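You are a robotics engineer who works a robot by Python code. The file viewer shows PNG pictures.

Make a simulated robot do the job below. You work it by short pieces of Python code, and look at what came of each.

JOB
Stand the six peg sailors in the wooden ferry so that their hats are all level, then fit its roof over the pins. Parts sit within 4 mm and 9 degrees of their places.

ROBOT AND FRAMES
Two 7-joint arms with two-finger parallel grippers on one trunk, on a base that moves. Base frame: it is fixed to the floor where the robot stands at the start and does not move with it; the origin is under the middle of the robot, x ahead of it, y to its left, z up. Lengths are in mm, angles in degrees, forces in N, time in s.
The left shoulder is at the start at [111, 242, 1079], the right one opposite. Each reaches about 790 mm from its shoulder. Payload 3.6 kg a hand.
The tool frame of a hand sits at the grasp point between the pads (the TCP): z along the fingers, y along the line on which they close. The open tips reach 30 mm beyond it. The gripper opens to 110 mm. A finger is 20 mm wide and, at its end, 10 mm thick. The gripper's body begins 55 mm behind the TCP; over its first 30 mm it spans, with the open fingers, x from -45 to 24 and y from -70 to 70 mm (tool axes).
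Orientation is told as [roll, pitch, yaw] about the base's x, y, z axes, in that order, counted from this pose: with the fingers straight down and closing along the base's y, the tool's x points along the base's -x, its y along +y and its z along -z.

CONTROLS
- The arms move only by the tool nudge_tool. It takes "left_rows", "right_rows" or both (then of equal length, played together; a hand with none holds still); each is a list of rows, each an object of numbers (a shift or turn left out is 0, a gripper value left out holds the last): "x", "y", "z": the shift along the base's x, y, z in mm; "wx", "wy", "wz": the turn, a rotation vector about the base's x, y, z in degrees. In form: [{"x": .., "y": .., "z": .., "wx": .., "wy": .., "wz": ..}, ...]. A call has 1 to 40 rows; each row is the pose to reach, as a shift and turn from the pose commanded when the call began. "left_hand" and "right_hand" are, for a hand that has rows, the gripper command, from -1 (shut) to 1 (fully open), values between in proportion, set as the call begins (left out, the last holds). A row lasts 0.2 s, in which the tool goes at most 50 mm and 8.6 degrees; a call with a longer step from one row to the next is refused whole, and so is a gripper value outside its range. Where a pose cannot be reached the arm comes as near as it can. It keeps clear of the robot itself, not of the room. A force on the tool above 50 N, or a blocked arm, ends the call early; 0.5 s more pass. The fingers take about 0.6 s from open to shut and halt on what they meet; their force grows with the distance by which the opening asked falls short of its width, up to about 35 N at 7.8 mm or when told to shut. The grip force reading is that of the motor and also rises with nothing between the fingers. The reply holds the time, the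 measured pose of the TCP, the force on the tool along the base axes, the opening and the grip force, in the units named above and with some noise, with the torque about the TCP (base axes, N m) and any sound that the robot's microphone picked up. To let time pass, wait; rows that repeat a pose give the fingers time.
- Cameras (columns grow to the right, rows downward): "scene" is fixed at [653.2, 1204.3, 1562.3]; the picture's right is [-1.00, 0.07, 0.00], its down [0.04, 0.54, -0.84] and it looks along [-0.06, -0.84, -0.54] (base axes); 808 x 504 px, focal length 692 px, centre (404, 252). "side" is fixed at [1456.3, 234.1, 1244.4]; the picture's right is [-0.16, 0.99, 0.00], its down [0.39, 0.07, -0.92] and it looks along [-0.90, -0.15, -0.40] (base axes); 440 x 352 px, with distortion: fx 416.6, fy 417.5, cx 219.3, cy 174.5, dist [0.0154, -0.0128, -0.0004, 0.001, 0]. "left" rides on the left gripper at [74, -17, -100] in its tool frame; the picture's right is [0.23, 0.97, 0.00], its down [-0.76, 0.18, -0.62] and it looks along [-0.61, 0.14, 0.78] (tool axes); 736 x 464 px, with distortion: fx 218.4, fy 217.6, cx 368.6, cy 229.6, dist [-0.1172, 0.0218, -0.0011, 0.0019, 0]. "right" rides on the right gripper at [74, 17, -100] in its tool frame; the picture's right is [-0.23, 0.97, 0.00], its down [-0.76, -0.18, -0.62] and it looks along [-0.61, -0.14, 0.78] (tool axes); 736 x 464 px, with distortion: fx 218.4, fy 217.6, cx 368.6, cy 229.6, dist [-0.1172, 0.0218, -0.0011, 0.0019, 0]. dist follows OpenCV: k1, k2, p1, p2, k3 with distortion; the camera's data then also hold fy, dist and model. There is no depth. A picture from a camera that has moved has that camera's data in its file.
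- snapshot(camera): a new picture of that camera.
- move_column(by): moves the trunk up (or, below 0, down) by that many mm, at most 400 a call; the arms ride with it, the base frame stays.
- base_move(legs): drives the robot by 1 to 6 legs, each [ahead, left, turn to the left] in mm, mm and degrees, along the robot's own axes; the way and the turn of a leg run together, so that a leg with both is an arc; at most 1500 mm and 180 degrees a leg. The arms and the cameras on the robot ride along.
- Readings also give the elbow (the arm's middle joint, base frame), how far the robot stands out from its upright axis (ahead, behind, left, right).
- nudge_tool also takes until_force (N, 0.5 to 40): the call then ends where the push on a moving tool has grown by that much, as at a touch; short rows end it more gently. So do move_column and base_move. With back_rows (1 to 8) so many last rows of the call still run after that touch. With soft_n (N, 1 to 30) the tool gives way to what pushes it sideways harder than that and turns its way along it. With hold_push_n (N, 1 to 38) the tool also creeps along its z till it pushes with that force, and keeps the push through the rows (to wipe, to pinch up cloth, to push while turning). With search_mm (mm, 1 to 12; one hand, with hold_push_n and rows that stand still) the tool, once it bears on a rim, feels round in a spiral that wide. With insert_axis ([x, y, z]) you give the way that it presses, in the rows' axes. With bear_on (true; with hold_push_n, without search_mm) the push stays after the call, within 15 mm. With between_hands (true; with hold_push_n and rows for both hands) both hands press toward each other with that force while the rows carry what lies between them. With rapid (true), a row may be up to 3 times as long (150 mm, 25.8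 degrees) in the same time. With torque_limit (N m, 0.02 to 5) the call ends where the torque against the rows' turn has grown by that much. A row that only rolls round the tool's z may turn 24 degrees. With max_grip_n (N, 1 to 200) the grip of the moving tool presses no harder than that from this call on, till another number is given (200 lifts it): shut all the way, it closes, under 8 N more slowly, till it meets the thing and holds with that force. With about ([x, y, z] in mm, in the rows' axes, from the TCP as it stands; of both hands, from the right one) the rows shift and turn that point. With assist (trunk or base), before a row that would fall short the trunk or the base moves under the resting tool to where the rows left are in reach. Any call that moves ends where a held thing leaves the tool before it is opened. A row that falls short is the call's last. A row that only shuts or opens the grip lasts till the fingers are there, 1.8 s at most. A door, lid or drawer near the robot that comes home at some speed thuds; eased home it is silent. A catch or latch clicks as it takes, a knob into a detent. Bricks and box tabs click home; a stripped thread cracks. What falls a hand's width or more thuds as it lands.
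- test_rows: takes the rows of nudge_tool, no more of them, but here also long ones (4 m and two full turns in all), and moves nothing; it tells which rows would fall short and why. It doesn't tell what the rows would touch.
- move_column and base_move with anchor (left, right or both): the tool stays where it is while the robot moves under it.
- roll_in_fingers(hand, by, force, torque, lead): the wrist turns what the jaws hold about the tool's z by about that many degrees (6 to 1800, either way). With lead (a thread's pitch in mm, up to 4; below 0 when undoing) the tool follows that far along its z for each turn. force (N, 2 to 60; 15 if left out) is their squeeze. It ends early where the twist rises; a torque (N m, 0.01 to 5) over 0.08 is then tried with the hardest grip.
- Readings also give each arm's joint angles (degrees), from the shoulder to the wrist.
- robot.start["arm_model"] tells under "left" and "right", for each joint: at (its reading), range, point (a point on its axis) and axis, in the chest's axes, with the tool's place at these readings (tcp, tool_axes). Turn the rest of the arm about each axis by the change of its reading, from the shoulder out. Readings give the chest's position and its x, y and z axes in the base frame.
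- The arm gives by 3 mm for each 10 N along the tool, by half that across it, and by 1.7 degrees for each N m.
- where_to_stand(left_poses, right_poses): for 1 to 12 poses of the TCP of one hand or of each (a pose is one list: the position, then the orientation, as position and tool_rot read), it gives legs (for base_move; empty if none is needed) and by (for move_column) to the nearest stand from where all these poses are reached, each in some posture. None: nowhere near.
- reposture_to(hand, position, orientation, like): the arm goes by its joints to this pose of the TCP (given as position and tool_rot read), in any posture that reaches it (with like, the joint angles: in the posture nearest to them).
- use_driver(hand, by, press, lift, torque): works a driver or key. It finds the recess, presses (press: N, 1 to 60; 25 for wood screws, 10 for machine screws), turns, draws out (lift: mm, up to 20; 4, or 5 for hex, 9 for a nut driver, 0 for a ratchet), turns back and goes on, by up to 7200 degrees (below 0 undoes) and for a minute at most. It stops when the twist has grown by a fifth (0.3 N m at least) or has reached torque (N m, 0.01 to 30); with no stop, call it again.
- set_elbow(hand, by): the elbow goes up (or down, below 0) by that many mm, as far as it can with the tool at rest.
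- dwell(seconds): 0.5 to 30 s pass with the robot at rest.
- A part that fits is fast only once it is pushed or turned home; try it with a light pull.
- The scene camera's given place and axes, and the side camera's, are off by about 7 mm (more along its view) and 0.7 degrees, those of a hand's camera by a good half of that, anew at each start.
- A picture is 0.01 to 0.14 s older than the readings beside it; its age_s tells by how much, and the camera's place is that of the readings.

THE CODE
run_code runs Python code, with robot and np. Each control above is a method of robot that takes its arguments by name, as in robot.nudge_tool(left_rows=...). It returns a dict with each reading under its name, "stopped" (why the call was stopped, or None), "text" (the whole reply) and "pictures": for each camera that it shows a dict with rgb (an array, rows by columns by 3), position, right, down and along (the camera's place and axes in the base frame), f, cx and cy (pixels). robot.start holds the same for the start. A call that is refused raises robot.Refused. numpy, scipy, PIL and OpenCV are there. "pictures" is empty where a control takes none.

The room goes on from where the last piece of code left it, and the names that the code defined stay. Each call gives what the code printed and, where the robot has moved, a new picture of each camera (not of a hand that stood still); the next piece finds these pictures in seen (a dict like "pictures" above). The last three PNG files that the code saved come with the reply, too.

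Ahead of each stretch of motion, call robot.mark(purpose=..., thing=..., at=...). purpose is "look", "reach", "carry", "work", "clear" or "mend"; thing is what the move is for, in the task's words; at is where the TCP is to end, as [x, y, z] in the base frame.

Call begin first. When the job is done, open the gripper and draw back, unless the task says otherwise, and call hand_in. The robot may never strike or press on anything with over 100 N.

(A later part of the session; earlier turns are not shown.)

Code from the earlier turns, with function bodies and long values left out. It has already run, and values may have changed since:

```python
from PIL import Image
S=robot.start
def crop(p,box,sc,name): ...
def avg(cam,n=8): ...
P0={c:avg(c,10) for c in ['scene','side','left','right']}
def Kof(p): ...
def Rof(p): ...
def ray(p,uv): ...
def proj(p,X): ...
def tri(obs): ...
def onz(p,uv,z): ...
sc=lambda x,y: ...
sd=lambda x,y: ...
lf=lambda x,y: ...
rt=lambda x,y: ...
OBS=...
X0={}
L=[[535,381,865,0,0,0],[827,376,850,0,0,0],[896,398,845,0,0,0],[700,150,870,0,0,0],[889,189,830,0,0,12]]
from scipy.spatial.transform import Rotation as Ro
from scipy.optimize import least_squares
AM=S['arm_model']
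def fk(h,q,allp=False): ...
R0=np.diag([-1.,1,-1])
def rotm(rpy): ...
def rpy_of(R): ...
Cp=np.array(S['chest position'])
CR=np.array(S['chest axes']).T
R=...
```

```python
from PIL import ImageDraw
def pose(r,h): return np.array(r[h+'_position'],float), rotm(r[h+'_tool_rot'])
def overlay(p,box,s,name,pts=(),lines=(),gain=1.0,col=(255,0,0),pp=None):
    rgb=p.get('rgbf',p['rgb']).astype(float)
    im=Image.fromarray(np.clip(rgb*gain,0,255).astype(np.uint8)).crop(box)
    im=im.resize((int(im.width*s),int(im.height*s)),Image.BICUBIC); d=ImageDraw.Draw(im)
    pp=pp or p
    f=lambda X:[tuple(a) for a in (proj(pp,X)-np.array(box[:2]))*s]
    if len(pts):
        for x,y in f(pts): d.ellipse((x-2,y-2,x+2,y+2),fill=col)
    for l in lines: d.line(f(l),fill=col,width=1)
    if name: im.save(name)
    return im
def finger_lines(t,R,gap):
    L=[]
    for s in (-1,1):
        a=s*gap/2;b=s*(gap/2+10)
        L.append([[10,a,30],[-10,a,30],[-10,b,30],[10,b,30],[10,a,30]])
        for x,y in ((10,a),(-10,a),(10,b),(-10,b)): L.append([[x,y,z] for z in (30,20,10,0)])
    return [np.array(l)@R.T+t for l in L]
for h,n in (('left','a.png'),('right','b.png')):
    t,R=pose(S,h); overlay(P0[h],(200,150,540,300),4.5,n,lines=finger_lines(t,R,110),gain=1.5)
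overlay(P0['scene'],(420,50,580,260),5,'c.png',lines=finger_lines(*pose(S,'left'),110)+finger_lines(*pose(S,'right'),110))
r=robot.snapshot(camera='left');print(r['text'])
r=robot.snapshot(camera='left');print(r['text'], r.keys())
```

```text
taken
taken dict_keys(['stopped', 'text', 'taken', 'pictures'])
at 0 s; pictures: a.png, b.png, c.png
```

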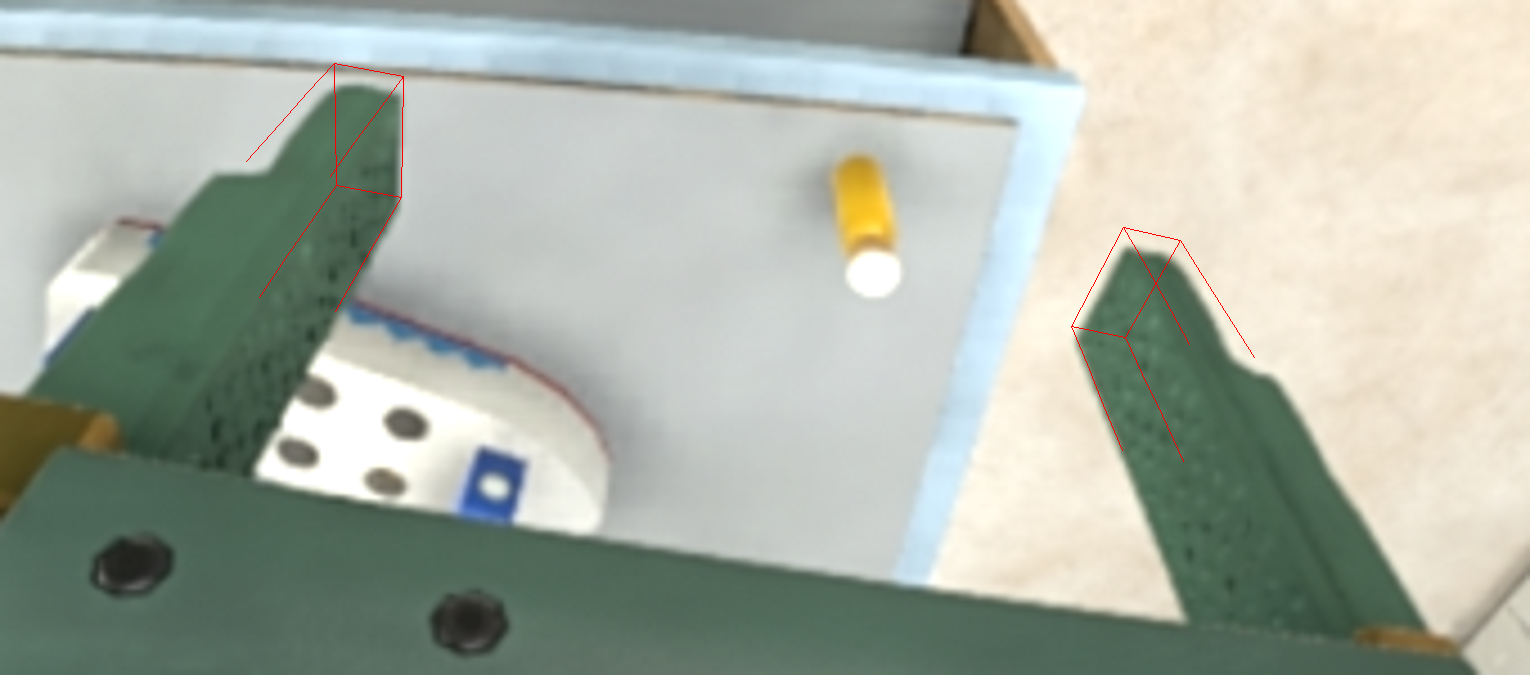

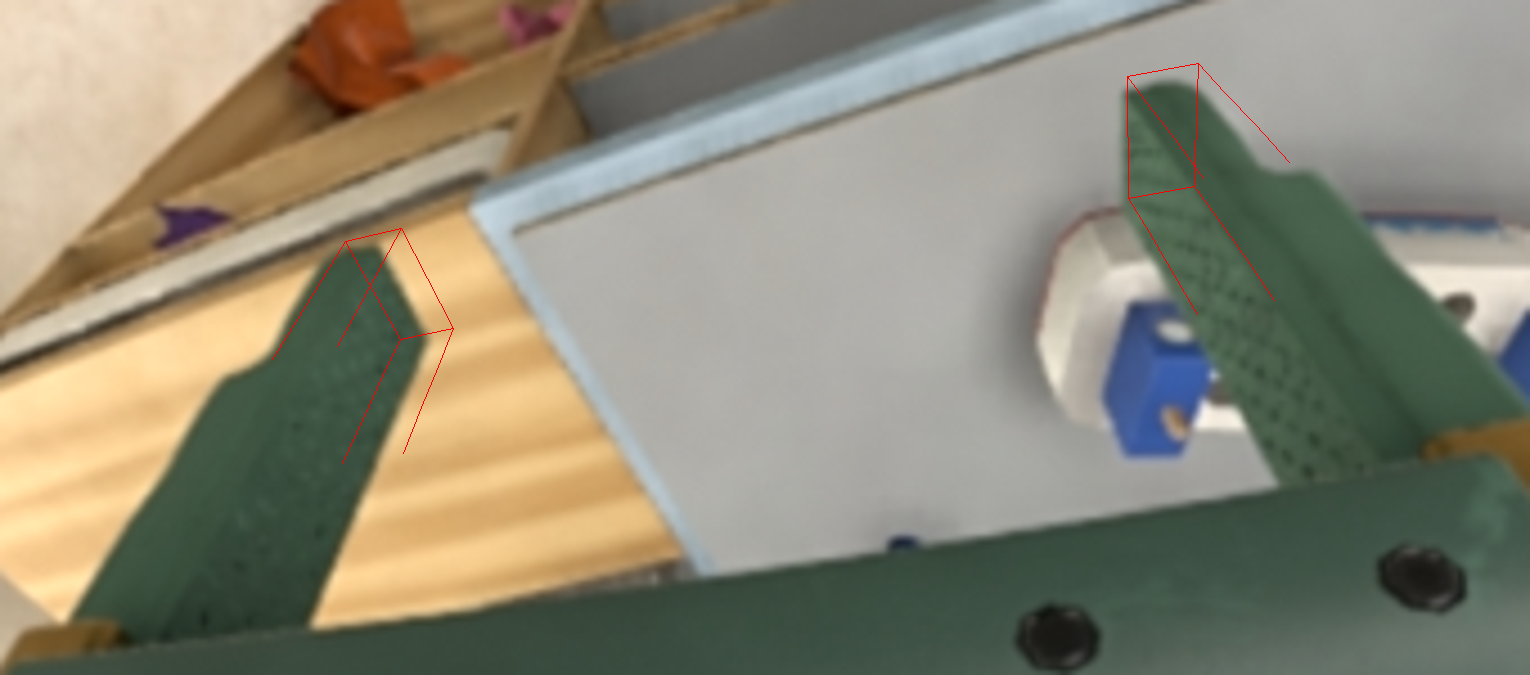

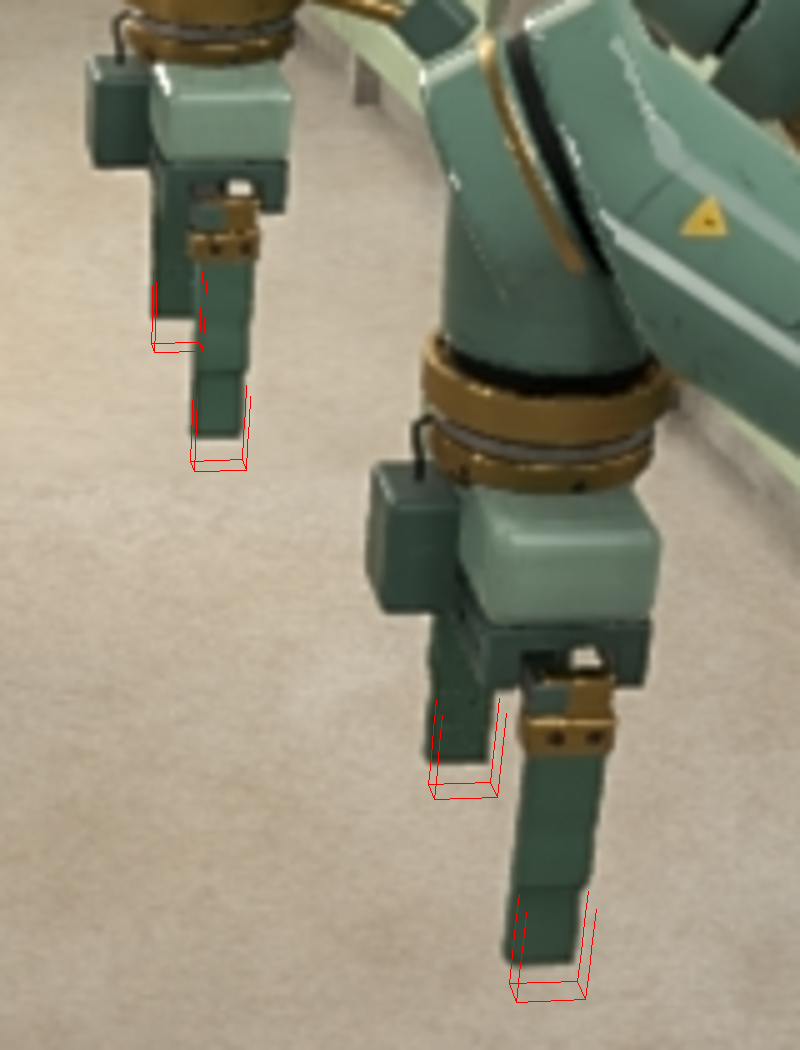

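```python
CAMS=['scene','side','left','right']
COR={c:np.zeros(6) for c in CAMS}
def corr(p,c,v=None):
    v=COR[c] if v is None else v
    R=Rof(p); q=dict(p); q['position']=p['position']+R.T@v[:3]
    R2=Ro.from_rotvec(np.radians(v[3:])).as_matrix()@R
    q['right'],q['down'],q['along']=R2; return q
VIEWS={c+'0':(c,P0[c]) for c in CAMS}
OB=[] # (view,name,uv,sigma)
for k,o in OBS.items():
    for c,uv in o.items(): OB.append((c+'0',k,np.array(uv),0.8 if k.startswith('mat') else 0.4))
KN=[] # (view,X,uv,sigma)
hc=lambda x,y:np.array([200+x/4.5,150+y/4.5]); s2=lambda x,y:np.array([420+x/5,50+y/5]); d2=lambda x,y:np.array([110+x/5.5,10+y/5.5])
def W(r,h,x): t,R=pose(r,h); return t+R@np.array(x,float)
for x,uv in [((10,-55,30),(400,95)),((-10,-55,30),(398,207)),((10,55,30),(1128,246)),((-10,55,30),(1077,341))]: KN.append(('left0',W(S,'left',x),hc(*uv),0.7))
for x,uv in [((10,-55,30),(378,246)),((-10,-55,30),(427,342)),((10,55,30),(1124,91)),((-10,55,30),(1124,207))]: KN.append(('right0',W(S,'right',x),hc(*uv),0.7))
for h,x,uv in [('left',(0,64,30),(540,964)),('left',(0,-55,30),(457.5,762)),('right',(0,64,30),(217,436)),('right',(-10,-55,30),(152,318))]: KN.append(('scene0',W(S,h,x),s2(*uv),0.6))
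for h,x,uv in [('right',(-8,-60,30),(163,430)),('right',(-8,60,30),(424,439)),('left',(-8,-60,30),(1012,437)),('left',(-8,60,30),(1295,444))]: KN.append(('side0',W(S,h,x),d2(*uv),0.6))
XP=dict(X0)
def bundle(verbose=True,extra=None):
    names=sorted({o[1] for o in OB})
    for n in names:
        if n not in XP: XP[n]=tri([(corr(VIEWS[v][1],VIEWS[v][0]),uv) for v,k,uv,s in OB if k==n])[0]
    def res(x,det=False):
        C={c:x[6*i:6*i+6] for i,c in enumerate(CAMS)}; X={n:x[24+3*i:27+3*i] for i,n in enumerate(names)}
        r=[];D=[]
        for v,(c,p) in VIEWS.items():
            it=[(k,X[k],uv,s) for vv,k,uv,s in OB if vv==v]+[('known',P,uv,s) for vv,P,uv,s in KN if vv==v]
            if not it: continue
            e=proj(corr(p,c,C[c]),[i[1] for i in it])-np.array([i[2] for i in it])
            r+=list((e/np.array([i[3] for i in it])[:,None]).ravel()); D.append((v,[(i[0],ee.round(1).tolist()) for i,ee in zip(it,e)]))
        for c in CAMS: r+=list(C[c]/(np.array([5,5,8,.5,.5,.5]) if c in('scene','side') else np.array([2.5,2.5,4,.3,.3,.3])))
        zs=np.array([X['h%d'%i][2] for i in range(6)]); r+=list((zs-zs.mean())/0.15)
        r+=[(X['pinS'][2]-X['pinB'][2])/0.4,(X['rS'][2]-X['rB'][2])/0.2,(X['matNL'][2]-X['matNR'][2])/0.5]
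        if extra: r+=list(extra(X))
        return (C,X,D) if det else np.array(r)
    x0=np.concatenate([COR[c] for c in CAMS]+[XP[n] for n in names])
    s=least_squares(res,x0,loss='soft_l1',f_scale=2); C,X,D=res(s.x,True); COR.update(C); XP.update(X)
    sdv=np.sqrt(np.diag(np.linalg.pinv(s.jac.T@s.jac)))
    print('cost',s.cost)
    for i,c in enumerate(CAMS): print(c,COR[c],sdv[6*i:6*i+6])
    for i,n in enumerate(names): print(n,X[n],sdv[24+3*i:27+3*i])
    if verbose:
        for d in D: print(d)
bundle()
```

```text
cost 15.912771728246337
scene [ 1.45  1.18 -7.06  0.55  0.    0.11] [3.16 2.6  3.61 0.12 0.15 0.16]
side [ 0.44 -0.12 -1.4  -0.13 -0.19 -0.17] [3.14 3.19 2.72 0.18 0.17 0.11]
left [-0.03 -3.13  1.26  0.23  0.02  0.14] [0.55 0.65 0.64 0.2  0.15 0.17]
right [ 1.69 -2.1   4.24 -0.24 -0.26  0.19] [0.42 0.61 0.64 0.21 0.12 0.12]
blue [840.41 -64.01 822.21] [1.58 1.53 1.56]
fun [886.48 194.94 811.39] [1.67 1.35 1.54]
green [825.15 382.82 832.83] [1.56 1.21 1.34]
h0 [668.48 111.85 814.35] [1.26 1.14 1.06]
h1 [679.26 156.79 814.35] [1.2  1.02 1.06]
h2 [689.73 201.43 814.33] [1.22 0.99 1.06]
h3 [713.1  101.03 814.35] [1.31 1.17 1.06]
h4 [723.94 145.84 814.34] [1.29 1.07 1.06]
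h5 [734.47 190.26 814.34] [1.62 1.09 1.06]
matNL [494.62 448.2  766.11] [1.38 1.43 1.52]
matNR [ 585.89 -216.38  766.1 ] [2.2  2.67 1.55]
orange [954.39 -88.8  837.52] [1.76 1.71 1.76]
pinB [723.87 243.6  869.34] [1.28 1.12 1.07]
pinS [679.11  59.07 869.34] [1.22 1.21 1.07]
purple [894.34 404.16 827.71] [1.74 1.33 1.5 ]
rB [867.64 287.52 776.65] [1.69 1.29 1.51]
rS [907.65 101.68 776.64] [1.69 1.42 1.52]
red [894.73  19.99 842.67] [1.63 1.47 1.57]
yellow [533.71 385.88 847.66] [0.94 0.86 0.97]
('scene0', [('orange', [0.0, -0.0]), ('blue', [-0.0, 0.1]), ('red', [0.0, -0.2]), ('green', [-0.1, 0.0]), ('purple', [-0.1, 0.2]), ('yellow', [-0.1, -0.3]), ('pinS', [0.0, -0.1]), ('pinB', [-0.0, 0.1]), ('h0', [0.1, -0.0]), ('h1', [0.0, 0.1]), ('h2', [0.0, -0.1]), ('h3', [0.1, -0.1]), ('h4', [0.1, 0.1]), ('rS', [-0.1, 0.1]), ('rB', [-0.0, 0.1]), ('fun', [0.1, -0.2]), ('matNL', [-0.1, -0.0]), ('matNR', [0.0, -0.2]), ('known', [0.2, -0.2]), ('known', [0.3, 0.4]), ('known', [-0.2, 0.1]), ('known', [-0.1, 0.3])])
('side0', [('orange', [0.0, 0.0]), ('blue', [-0.1, -0.1]), ('red', [0.1, 0.1]), ('green', [-0.1, -0.1]), ('purple', [-0.1, -0.2]), ('yellow', [0.2, 0.3]), ('pinS', [0.1, 0.1]), ('pinB', [-0.1, -0.1]), ('h0', [-0.0, 0.1]), ('h1', [0.1, 0.1]), ('h2', [0.0, -0.1]), ('h3', [0.0, 0.1]), ('h4', [0.0, 0.0]), ('h5', [-0.1, -0.1]), ('rS', [-0.1, -0.1]), ('rB', [-0.0, -0.0]), ('fun', [0.1, 0.1]), ('matNL', [-0.8, 0.2]), ('matNR', [0.1, 0.1]), ('known', [-0.1, -0.1]), ('known', [-0.5, -0.2]), ('known', [0.7, -0.4]), ('known', [0.1, -0.2])])
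('left0', [('yellow', [0.0, -0.1]), ('h1', [-0.1, -0.1]), ('h2', [0.0, 0.1]), ('h4', [-0.1, 0.1]), ('h5', [0.1, 0.0]), ('matNL', [0.6, 0.2]), ('known', [0.2, -0.9]), ('known', [0.2, 1.1]), ('known', [-0.0, -0.6]), ('known', [-0.5, 0.3])])
('right0', [('green', [0.1, -0.1]), ('purple', [-0.1, 0.1]), ('yellow', [-0.0, -0.1]), ('known', [-0.3, -0.9]), ('known', [0.9, 0.4]), ('known', [-0.3, -0.5]), ('known', [-0.0, 1.4])])
at 0 s; pictures: none, as the robot has not moved
```

```python
stand=np.array([258,68]);hd=7.3
Rz=lambda a:Ro.from_euler('z',a,degrees=True).as_matrix()
def torob(X): return Rz(-hd)@(np.array(X,float)-np.array([*stand,0]))
CMD={'left':(np.array([415.,314,1062]),rotm([0,0,0])),'right':(np.array([456.,-67,1061]),rotm([0,0,0]))}
def row(h,X,R):
    d=np.array(X)-CMD[h][0]; w=np.degrees(Ro.from_matrix(R@CMD[h][1].T).as_rotvec())
    return dict(zip(['x','y','z','wx','wy','wz'],map(float,np.r_[d,w])))
def at(k,z): return np.array([XP[k][0],XP[k][1],z])
for yw in (0,-14):
    pl=[(at('yellow',920),yw-hd),(at('yellow',848),yw-hd),(at('yellow',970),yw-hd)]
    for k,z in [('h0',960),('h0',855),('h0',920),('green',920),('green',833),('green',950),('h3',950),('h3',855),('h3',920),('purple',920),('purple',828),('purple',945),('h2',945),('h2',855),('h2',920)]:
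        pl.append((torob(at(k,z)),yw-hd))
    for k,z,y in [('fun',900,12),('fun',812,12),('fun',920,12),('h1',920,-14)]: pl.append((torob(at(k,z)),y-hd))
    print(yw,robot.test_rows(left_rows=[row('left',X,rotm([0,0,y])) for X,y in pl])['text'])
for yw in (7,20,-14):
    pl=[]
    for k,z in [('h4',920),('orange',920),('orange',838),('orange',950),('h2',950),('h2',855),('h2',920),('red',920),('red',843),('red',955),('h5',955),('h5',855),('h5',920),('blue',920),('blue',822),('blue',940),('h0',940),('h0',855)]:
        pl.append((torob(at(k,z)),yw-hd))
    print(yw,robot.test_rows(right_rows=[row('right',X,rotm([0,0,y])) for X,y in pl])['text'])
```

```text
0 left hand would fall short: row 4, 5, 6, 7, 10, 11, 12, 13, 22 (row 4: the arm would meet the other arm; short by 55.0 mm and 0.0 degrees; the last pose is in reach with the trunk moved by -50.0 mm; with assist the robot looks for a place from which the rows are in reach)
-14 left hand would fall short: row 4, 5, 6, 7, 10, 11, 12, 13, 22 (row 4: the arm would meet the other arm; short by 55.0 mm and 0.0 degrees; the last pose is in reach with the trunk moved by -50.0 mm; with assist the robot looks for a place from which the rows are in reach)
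7 right hand would fall short: row 2, 3, 4, 5 (row 2: joint 7 at its end (1 is at the shoulder); short by 43.0 mm and 0.0 degrees; another posture of the arm reaches the last pose; with assist the robot looks for a place from which the rows are in reach)
20 right hand would fall short: row 2, 3, 4, 5, 8, 10 (row 2: joint 7 at its end (1 is at the shoulder); short by 104.0 mm and 1.0 degrees; another posture of the arm reaches the last pose; with assist the robot looks for a place from which the rows are in reach)
-14 every row is in reach
at 0 s; pictures: scene, side
```

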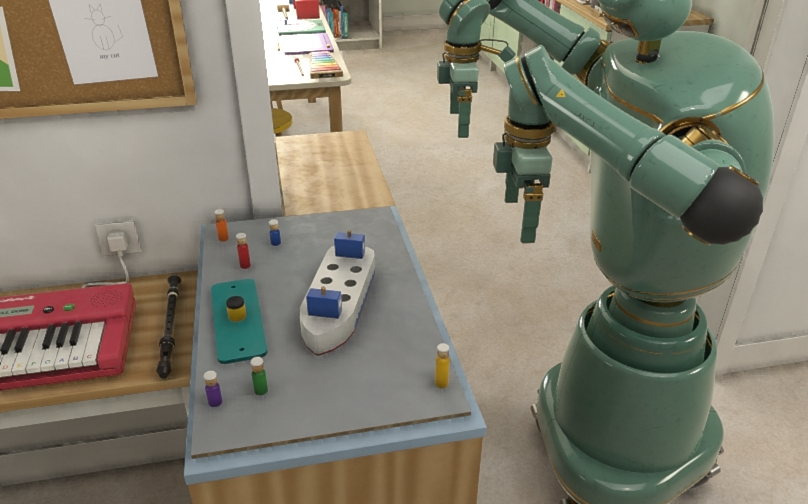

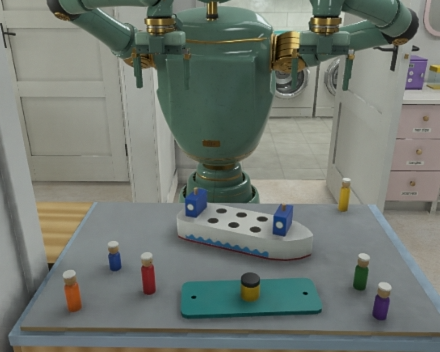

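```python
C0={c:corr(P0[c],c) for c in CAMS}
ls=[[[x,y,z] for z in range(766,1300,50)] for x,y in [(837,-219),(837,-260),(837,-300)]]
overlay(P0['side'],(0,0,200,352),3.5,'a.png',lines=ls,pp=C0['side'])
overlay(P0['scene'],(100,0,420,300),3.5,'b.png',lines=ls,pp=C0['scene'])
overlay(P0['left'],(0,80,260,464),3,'c.png',lines=[l[:4] for l in ls],pp=C0['left'])
```

```text
at 0 s; pictures: a.png, b.png, c.png
```

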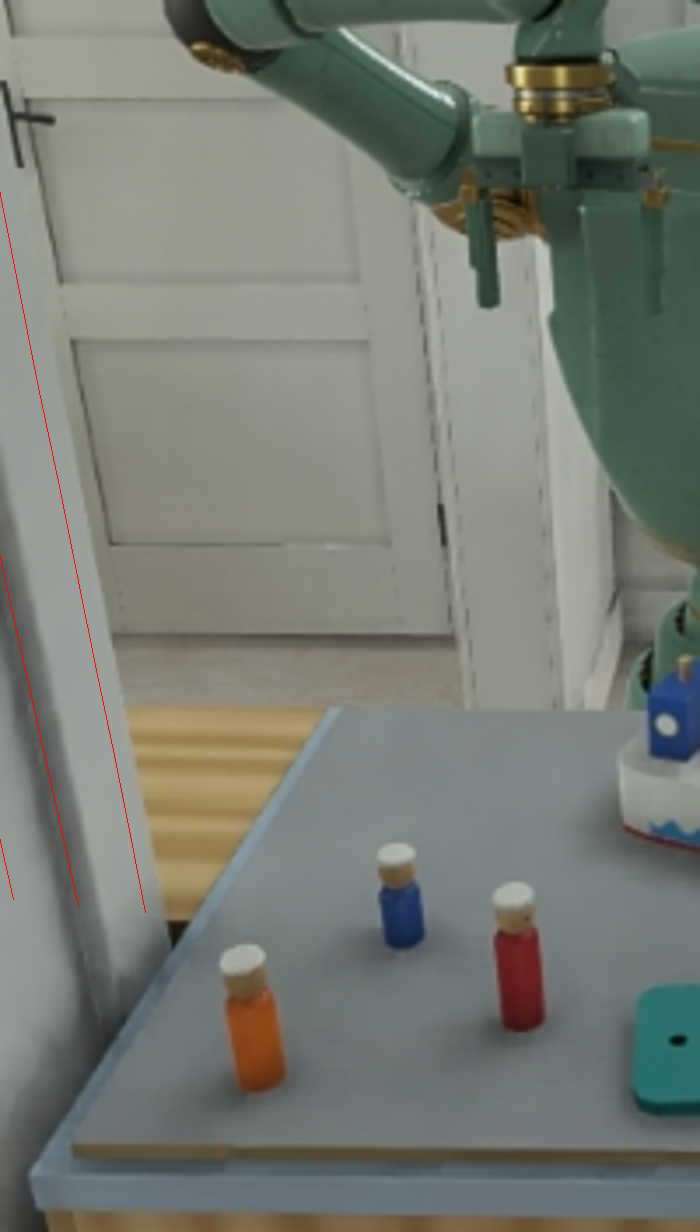

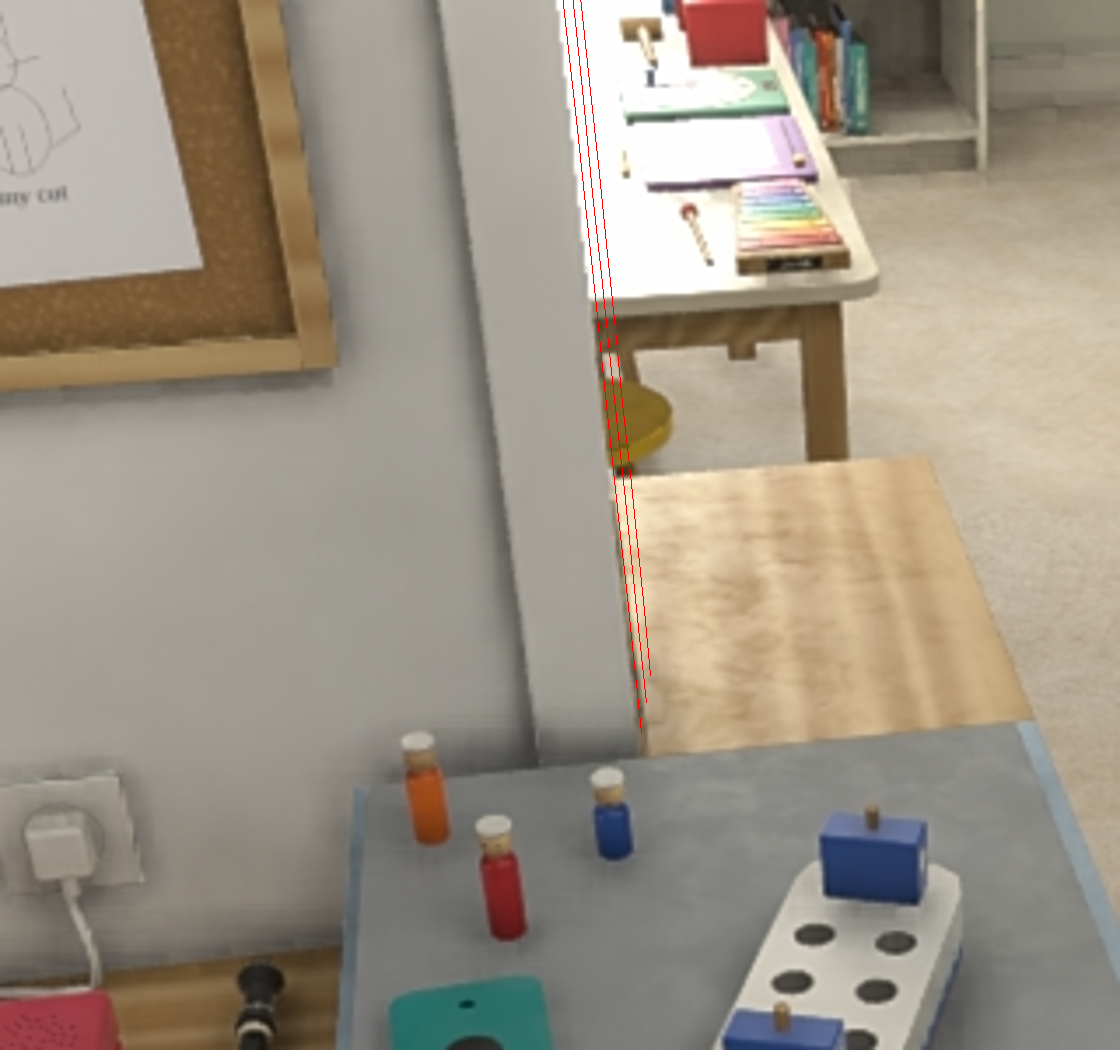

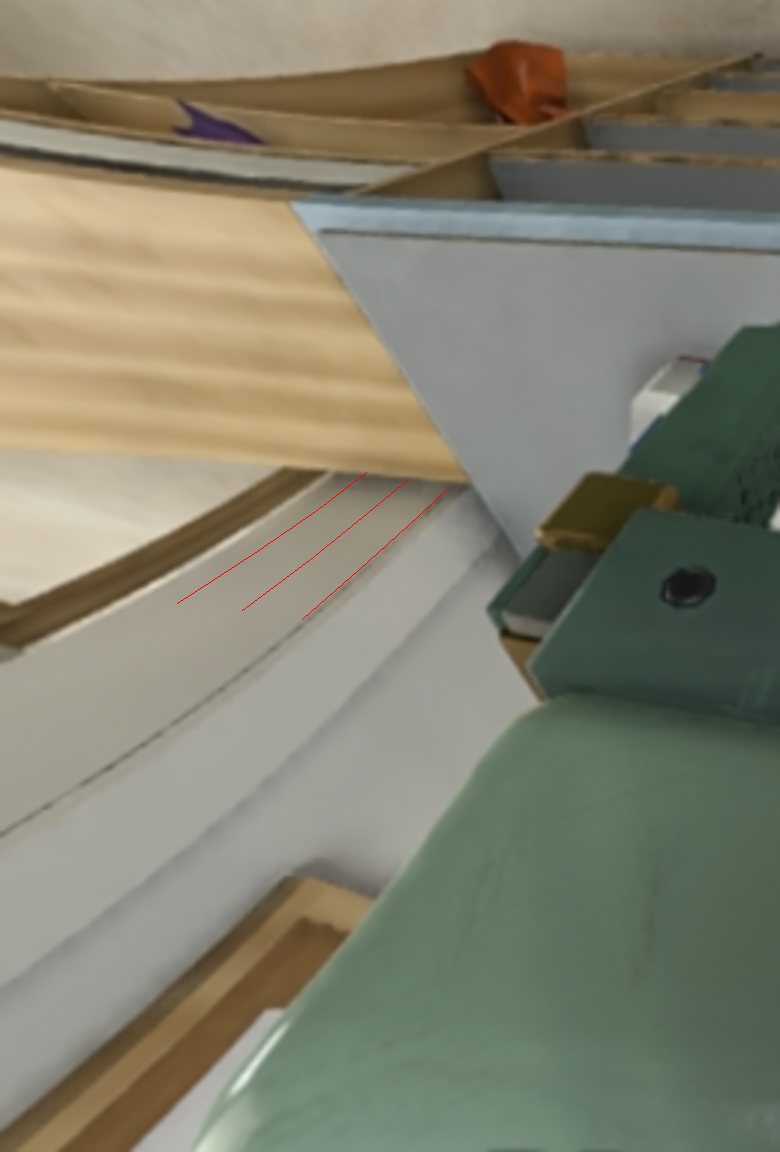

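```python
from scipy.spatial.transform import Slerp
LAST=dict(S)
def upd(r):
    LAST.update({k:v for k,v in r.items() if k!='pictures'}); return r
def smooth_path(pts,rad=35):
    pts=[np.array(p,float) for p in pts]; out=[pts[0]]
    for i in range(1,len(pts)-1):
        a,b,c=pts[i-1],pts[i],pts[i+1]; la,lc=np.linalg.norm(a-b),np.linalg.norm(c-b)
        ra=min(rad,la*(0.95 if i==1 else .5)); rc=min(rad,lc*(0.95 if i==len(pts)-2 else .5))
        p,q=b+(a-b)/la*ra,b+(c-b)/lc*rc
        out+=[(1-t)**2*p+2*t*(1-t)*b+t*t*q for t in np.linspace(0,1,12)]
    out.append(pts[-1]); out=np.array(out)
    return out,np.r_[0,np.cumsum(np.linalg.norm(np.diff(out,axis=0),axis=1))]
def prof(n):
    t=(np.arange(n)+.5)/n; k=min(0.5,2.5/n); v=np.minimum(1,np.minimum(t,1-t)/k); return np.cumsum(v)/v.sum()
def mkrows(h,pts,rpy=None,step=38,n=None,rad=35,rspan=(0,1)):
    t0,Ra=pose(LAST,h); P,s=smooth_path([t0]+list(pts),rad)
    w=np.zeros(3) if rpy is None else np.degrees(Ro.from_matrix(rotm(rpy)@Ra.T).as_rotvec())
    fr=lambda u:np.clip((u-rspan[0])/(rspan[1]-rspan[0]),0,1)
    if n is None:
        n=1
        while np.diff(np.r_[0,prof(n)]).max()*s[-1]>step or np.diff(np.r_[0,fr(prof(n))]).max()*np.linalg.norm(w)>7: n+=1
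    rows=[]
    for u in prof(n):
        X=np.array([np.interp(u*s[-1],s,P[:,i]) for i in range(3)])
        rows.append(dict(zip(['x','y','z','wx','wy','wz'],map(float,np.r_[X-t0,w*fr(u)]))))
    return rows
def show(r,hs=('left','right')):
    print('t',r.get('time_s'),'stopped',r['stopped'])
    for h in hs:
        if h+'_position' in r: print(h,*[(k,r.get(h+'_'+k)) for k in ['position','tool_rot','ft_force','finger_gap','grip_force','joint angles','elbow']])
    ex=[l for l in r['text'].split('\n') if not l.startswith(('left_','right_','time_s','trunk','stands','chest'))]; print(ex)
def go(h,pts,rpy=None,gap=None,step=38,n=None,rad=35,rspan=(0,1),test=True,**kw):
    rows=mkrows(h,pts,rpy,step,n,rad,rspan); a={h+'_rows':rows}
    if test:
        tx=robot.test_rows(**a)['text']
        if 'every row' not in tx: raise RuntimeError(tx)
    if gap is not None: a[h+'_hand']=float(gap/55-1)
    r=upd(robot.nudge_tool(**a,**kw)); show(r,[h]); return r
def mark(p,t,X): robot.mark(purpose=p,thing=t,at=[float(round(v,1)) for v in X])
mark('reach','yellow peg sailor',XP['yellow'])
r=go('left',[at('yellow',950),at('yellow',898)],[0,0,0],gap=46,rad=60)
V1={c:avg(c,5) for c in ['left','scene','side']}; L1=dict(LAST)
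def circ(c,r,n=40): a=np.linspace(0,2*np.pi,n); return np.array(c)+r*np.c_[np.cos(a),np.sin(a),0*a]
fl=lambda L,h:finger_lines(*pose(L,h),L[h+'_finger_gap'])
overlay(V1['left'],(290,110,450,280),6,'a.png',lines=fl(L1,'left')+[circ(XP['yellow'],9),circ(at('yellow',766),10)],pp=corr(V1['left'],'left'))
overlay(V1['scene'],(400,280,490,400),8,'b.png',lines=fl(L1,'left')+[circ(XP['yellow'],9),circ(at('yellow',766),10)],pp=corr(V1['scene'],'scene'))
overlay(V1['side'],(310,140,390,220),11,'c.png',lines=fl(L1,'left')+[circ(XP['yellow'],9),circ(at('yellow',766),10)],pp=corr(V1['side'],'side'))
```

```text
t 2.8 stopped None
left ('position', [533.4, 384.1, 897.7]) ('tool_rot', [0.0, -0.1, 0.0]) ('ft_force', [-0.7, 0.1, -0.3]) ('finger_gap', 46.2) ('grip_force', 0.0) ('joint angles', [110.1, 64.2, -95.3, 95.9, 127.0, -108.4, 66.3]) ('elbow', [269.8, 508.7, 1094.3])
["left joints allow a turn about the tool's z of: [270.0, -110.0]", 'robot x, y, heading: [-2.3, 2.4, -0.2]']
at 3 s; pictures: scene, left, side, a.png, b.png, c.png
```

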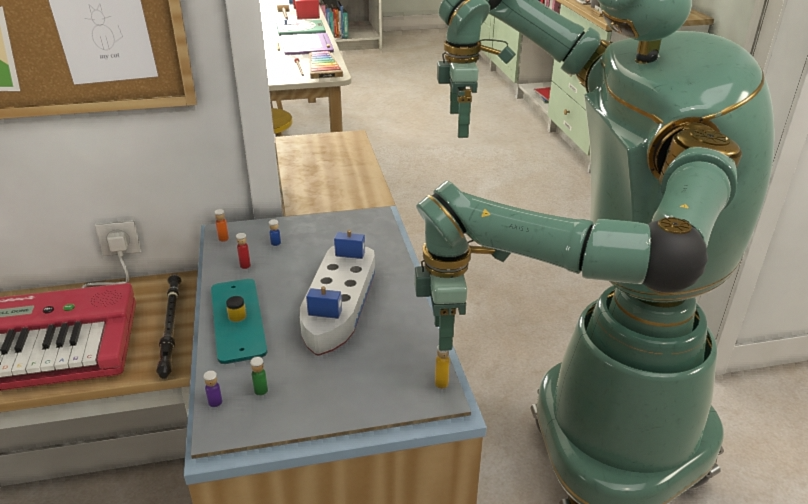

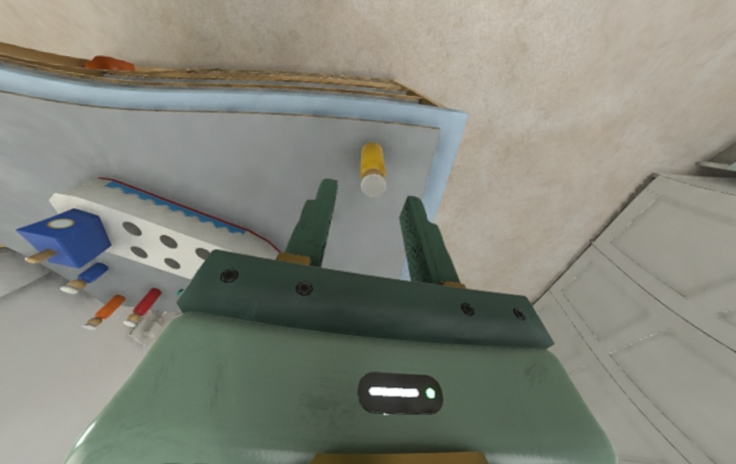

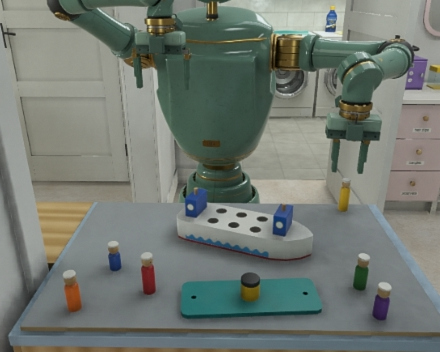

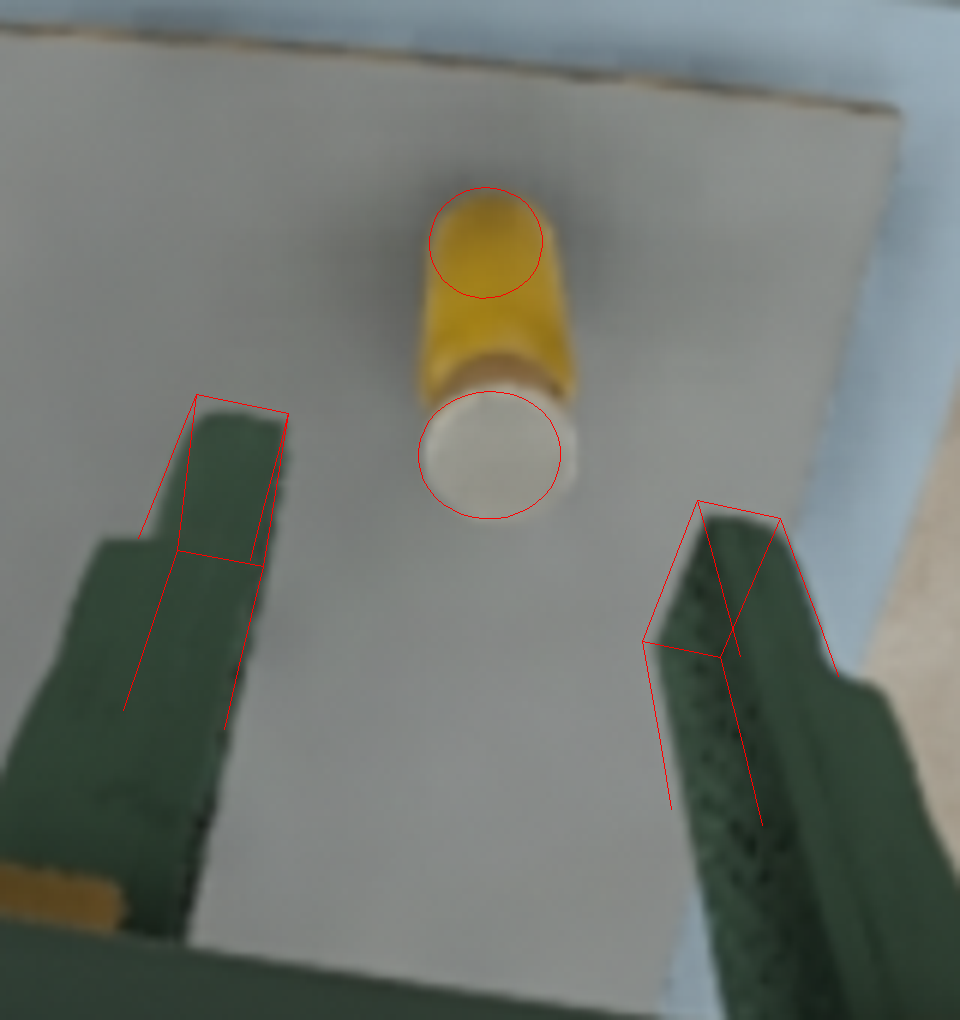

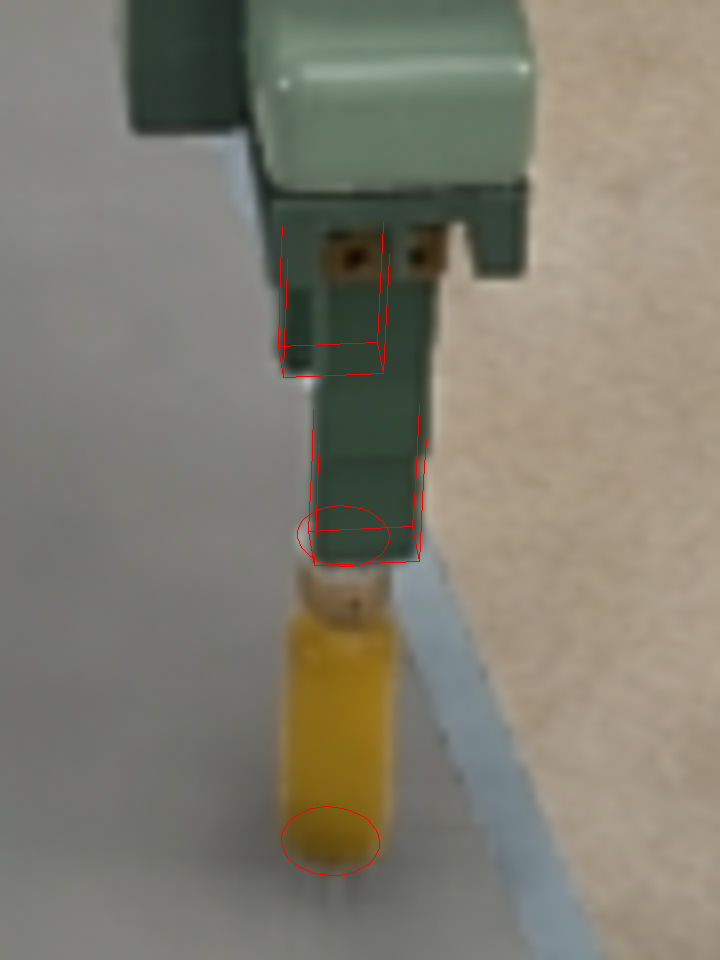

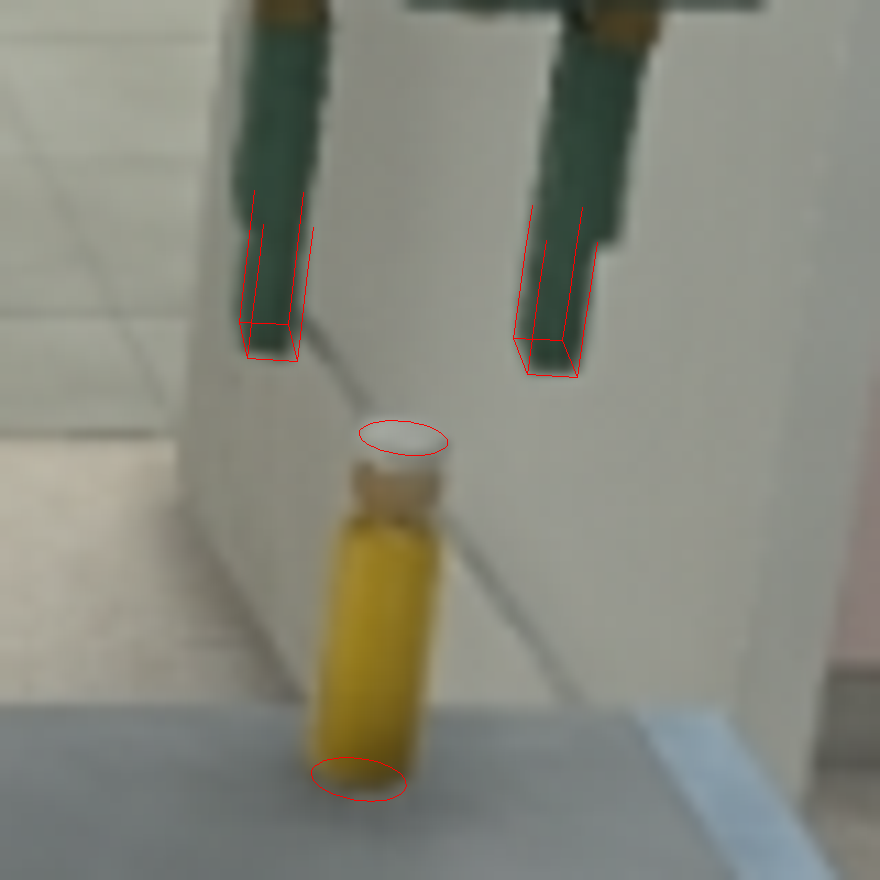

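```python
for i in range(4):
    p=robot.snapshot(camera='left')['pictures']['left'];print(p['position'],p['along'])
for L,p in ((S,P0['left']),(S,S['pictures']['left']),(L1,V1['left']),(L1,r['pictures']['left'])):
    t,R=pose(L,'left');print(R.T@(p['position']-t),(Rof(p)@R).round(4).tolist())
overlay(V1['left'],(10,170,230,340),6,'a.png',pts=[XP[k] for k in ['pinS','blue','red','orange']],lines=[circ(XP['h%d'%i],11) for i in range(6)],pp=corr(V1['left'],'left'),gain=1.3)
```

```text
[460.5 366.7 999.9] [ 0.61  0.14 -0.78]
[460.5 366.7 999.9] [ 0.61  0.14 -0.78]
[460.5 366.7 999.9] [ 0.61  0.14 -0.78]
[460.5 366.7 999.9] [ 0.61  0.14 -0.78]
Traceback (most recent call last):
  File "code11", line 4, in <module>
    for L,p in ((S,P0['left']),(S,S['pictures']['left']),(L1,V1['left']),(L1,r['pictures']['left'])):
                                                                             ~~~~~~~~~~~~~^^^^^^^^
KeyError: 'left'
at 3 s; pictures: none, as the robot has not moved
```

```python
for L,p in ((S,P0['left']),(S,S['pictures']['left']),(L1,V1['left']),(L1,seen['left'])):
    t,R=pose(L,'left');print(R.T@(p['position']-t),(Rof(p)@R).round(4).tolist())
print(r['text'])
overlay(V1['left'],(10,170,230,340),6,'a.png',pts=[XP[k] for k in ['pinS','blue','red','orange']],lines=[circ(XP['h%d'%i],11) for i in range(6)],pp=corr(V1['left'],'left'),gain=1.3)
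```

```text
[  72.86  -18.07 -100.83] [[0.2259, 0.9741, -0.0005], [-0.7629, 0.1766, -0.6219], [-0.6058, 0.1409, 0.7831]]
[  72.86  -18.07 -100.83] [[0.2259, 0.9741, -0.0005], [-0.7629, 0.1766, -0.6219], [-0.6058, 0.1409, 0.7831]]
[  72.72  -17.4  -102.33] [[0.228, 0.9737, 0.0003], [-0.7632, 0.1789, -0.6209], [-0.6046, 0.1413, 0.7839]]
[  72.72  -17.4  -102.33] [[0.228, 0.9737, 0.0003], [-0.7632, 0.1789, -0.6209], [-0.6046, 0.1413, 0.7839]]
time_s: 2.8
left_position: [533.4, 384.1, 897.7]
left_tool_rot: [0.0, -0.1, 0.0]
left_ft_force: [-0.7, 0.1, -0.3]
left_moment: [-0.02, -0.01, 0.01]
left_finger_gap: 46.2
left_grip_force: 0.0
left_joint angles: [110.1, 64.2, -95.3, 95.9, 127.0, -108.4, 66.3]
left_elbow: [269.8, 508.7, 1094.3]
right_position: [456.1, -66.6, 1060.8]
right_tool_rot: [0.0, 0.1, 0.0]
right_ft_force: [-0.3, -0.5, -0.2]
right_moment: [-0.02, -0.01, -0.03]
right_finger_gap: 109.9
right_grip_force: 0.1
right_joint angles: [135.7, 23.9, -95.4, 102.1, -97.2, 111.6, -139.1]
right_elbow: [367.0, -339.1, 1227.0]
left joints allow a turn about the tool's z of: [270.0, -110.0]
trunk travel left (down, up): [-197.0, 566.0]
robot x, y, heading: [-2.3, 2.4, -0.2]
stands out: [590.0, 270.0, 576.0, 400.0]
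chest position: [93.0, 0.3, 1084.7]
chest axes: [[0.9669, 0.0, -0.2553], [0.0, 1.0, -0.0001], [0.2553, 0.0001, 0.9669]]
at 3 s; pictures: a.png
```

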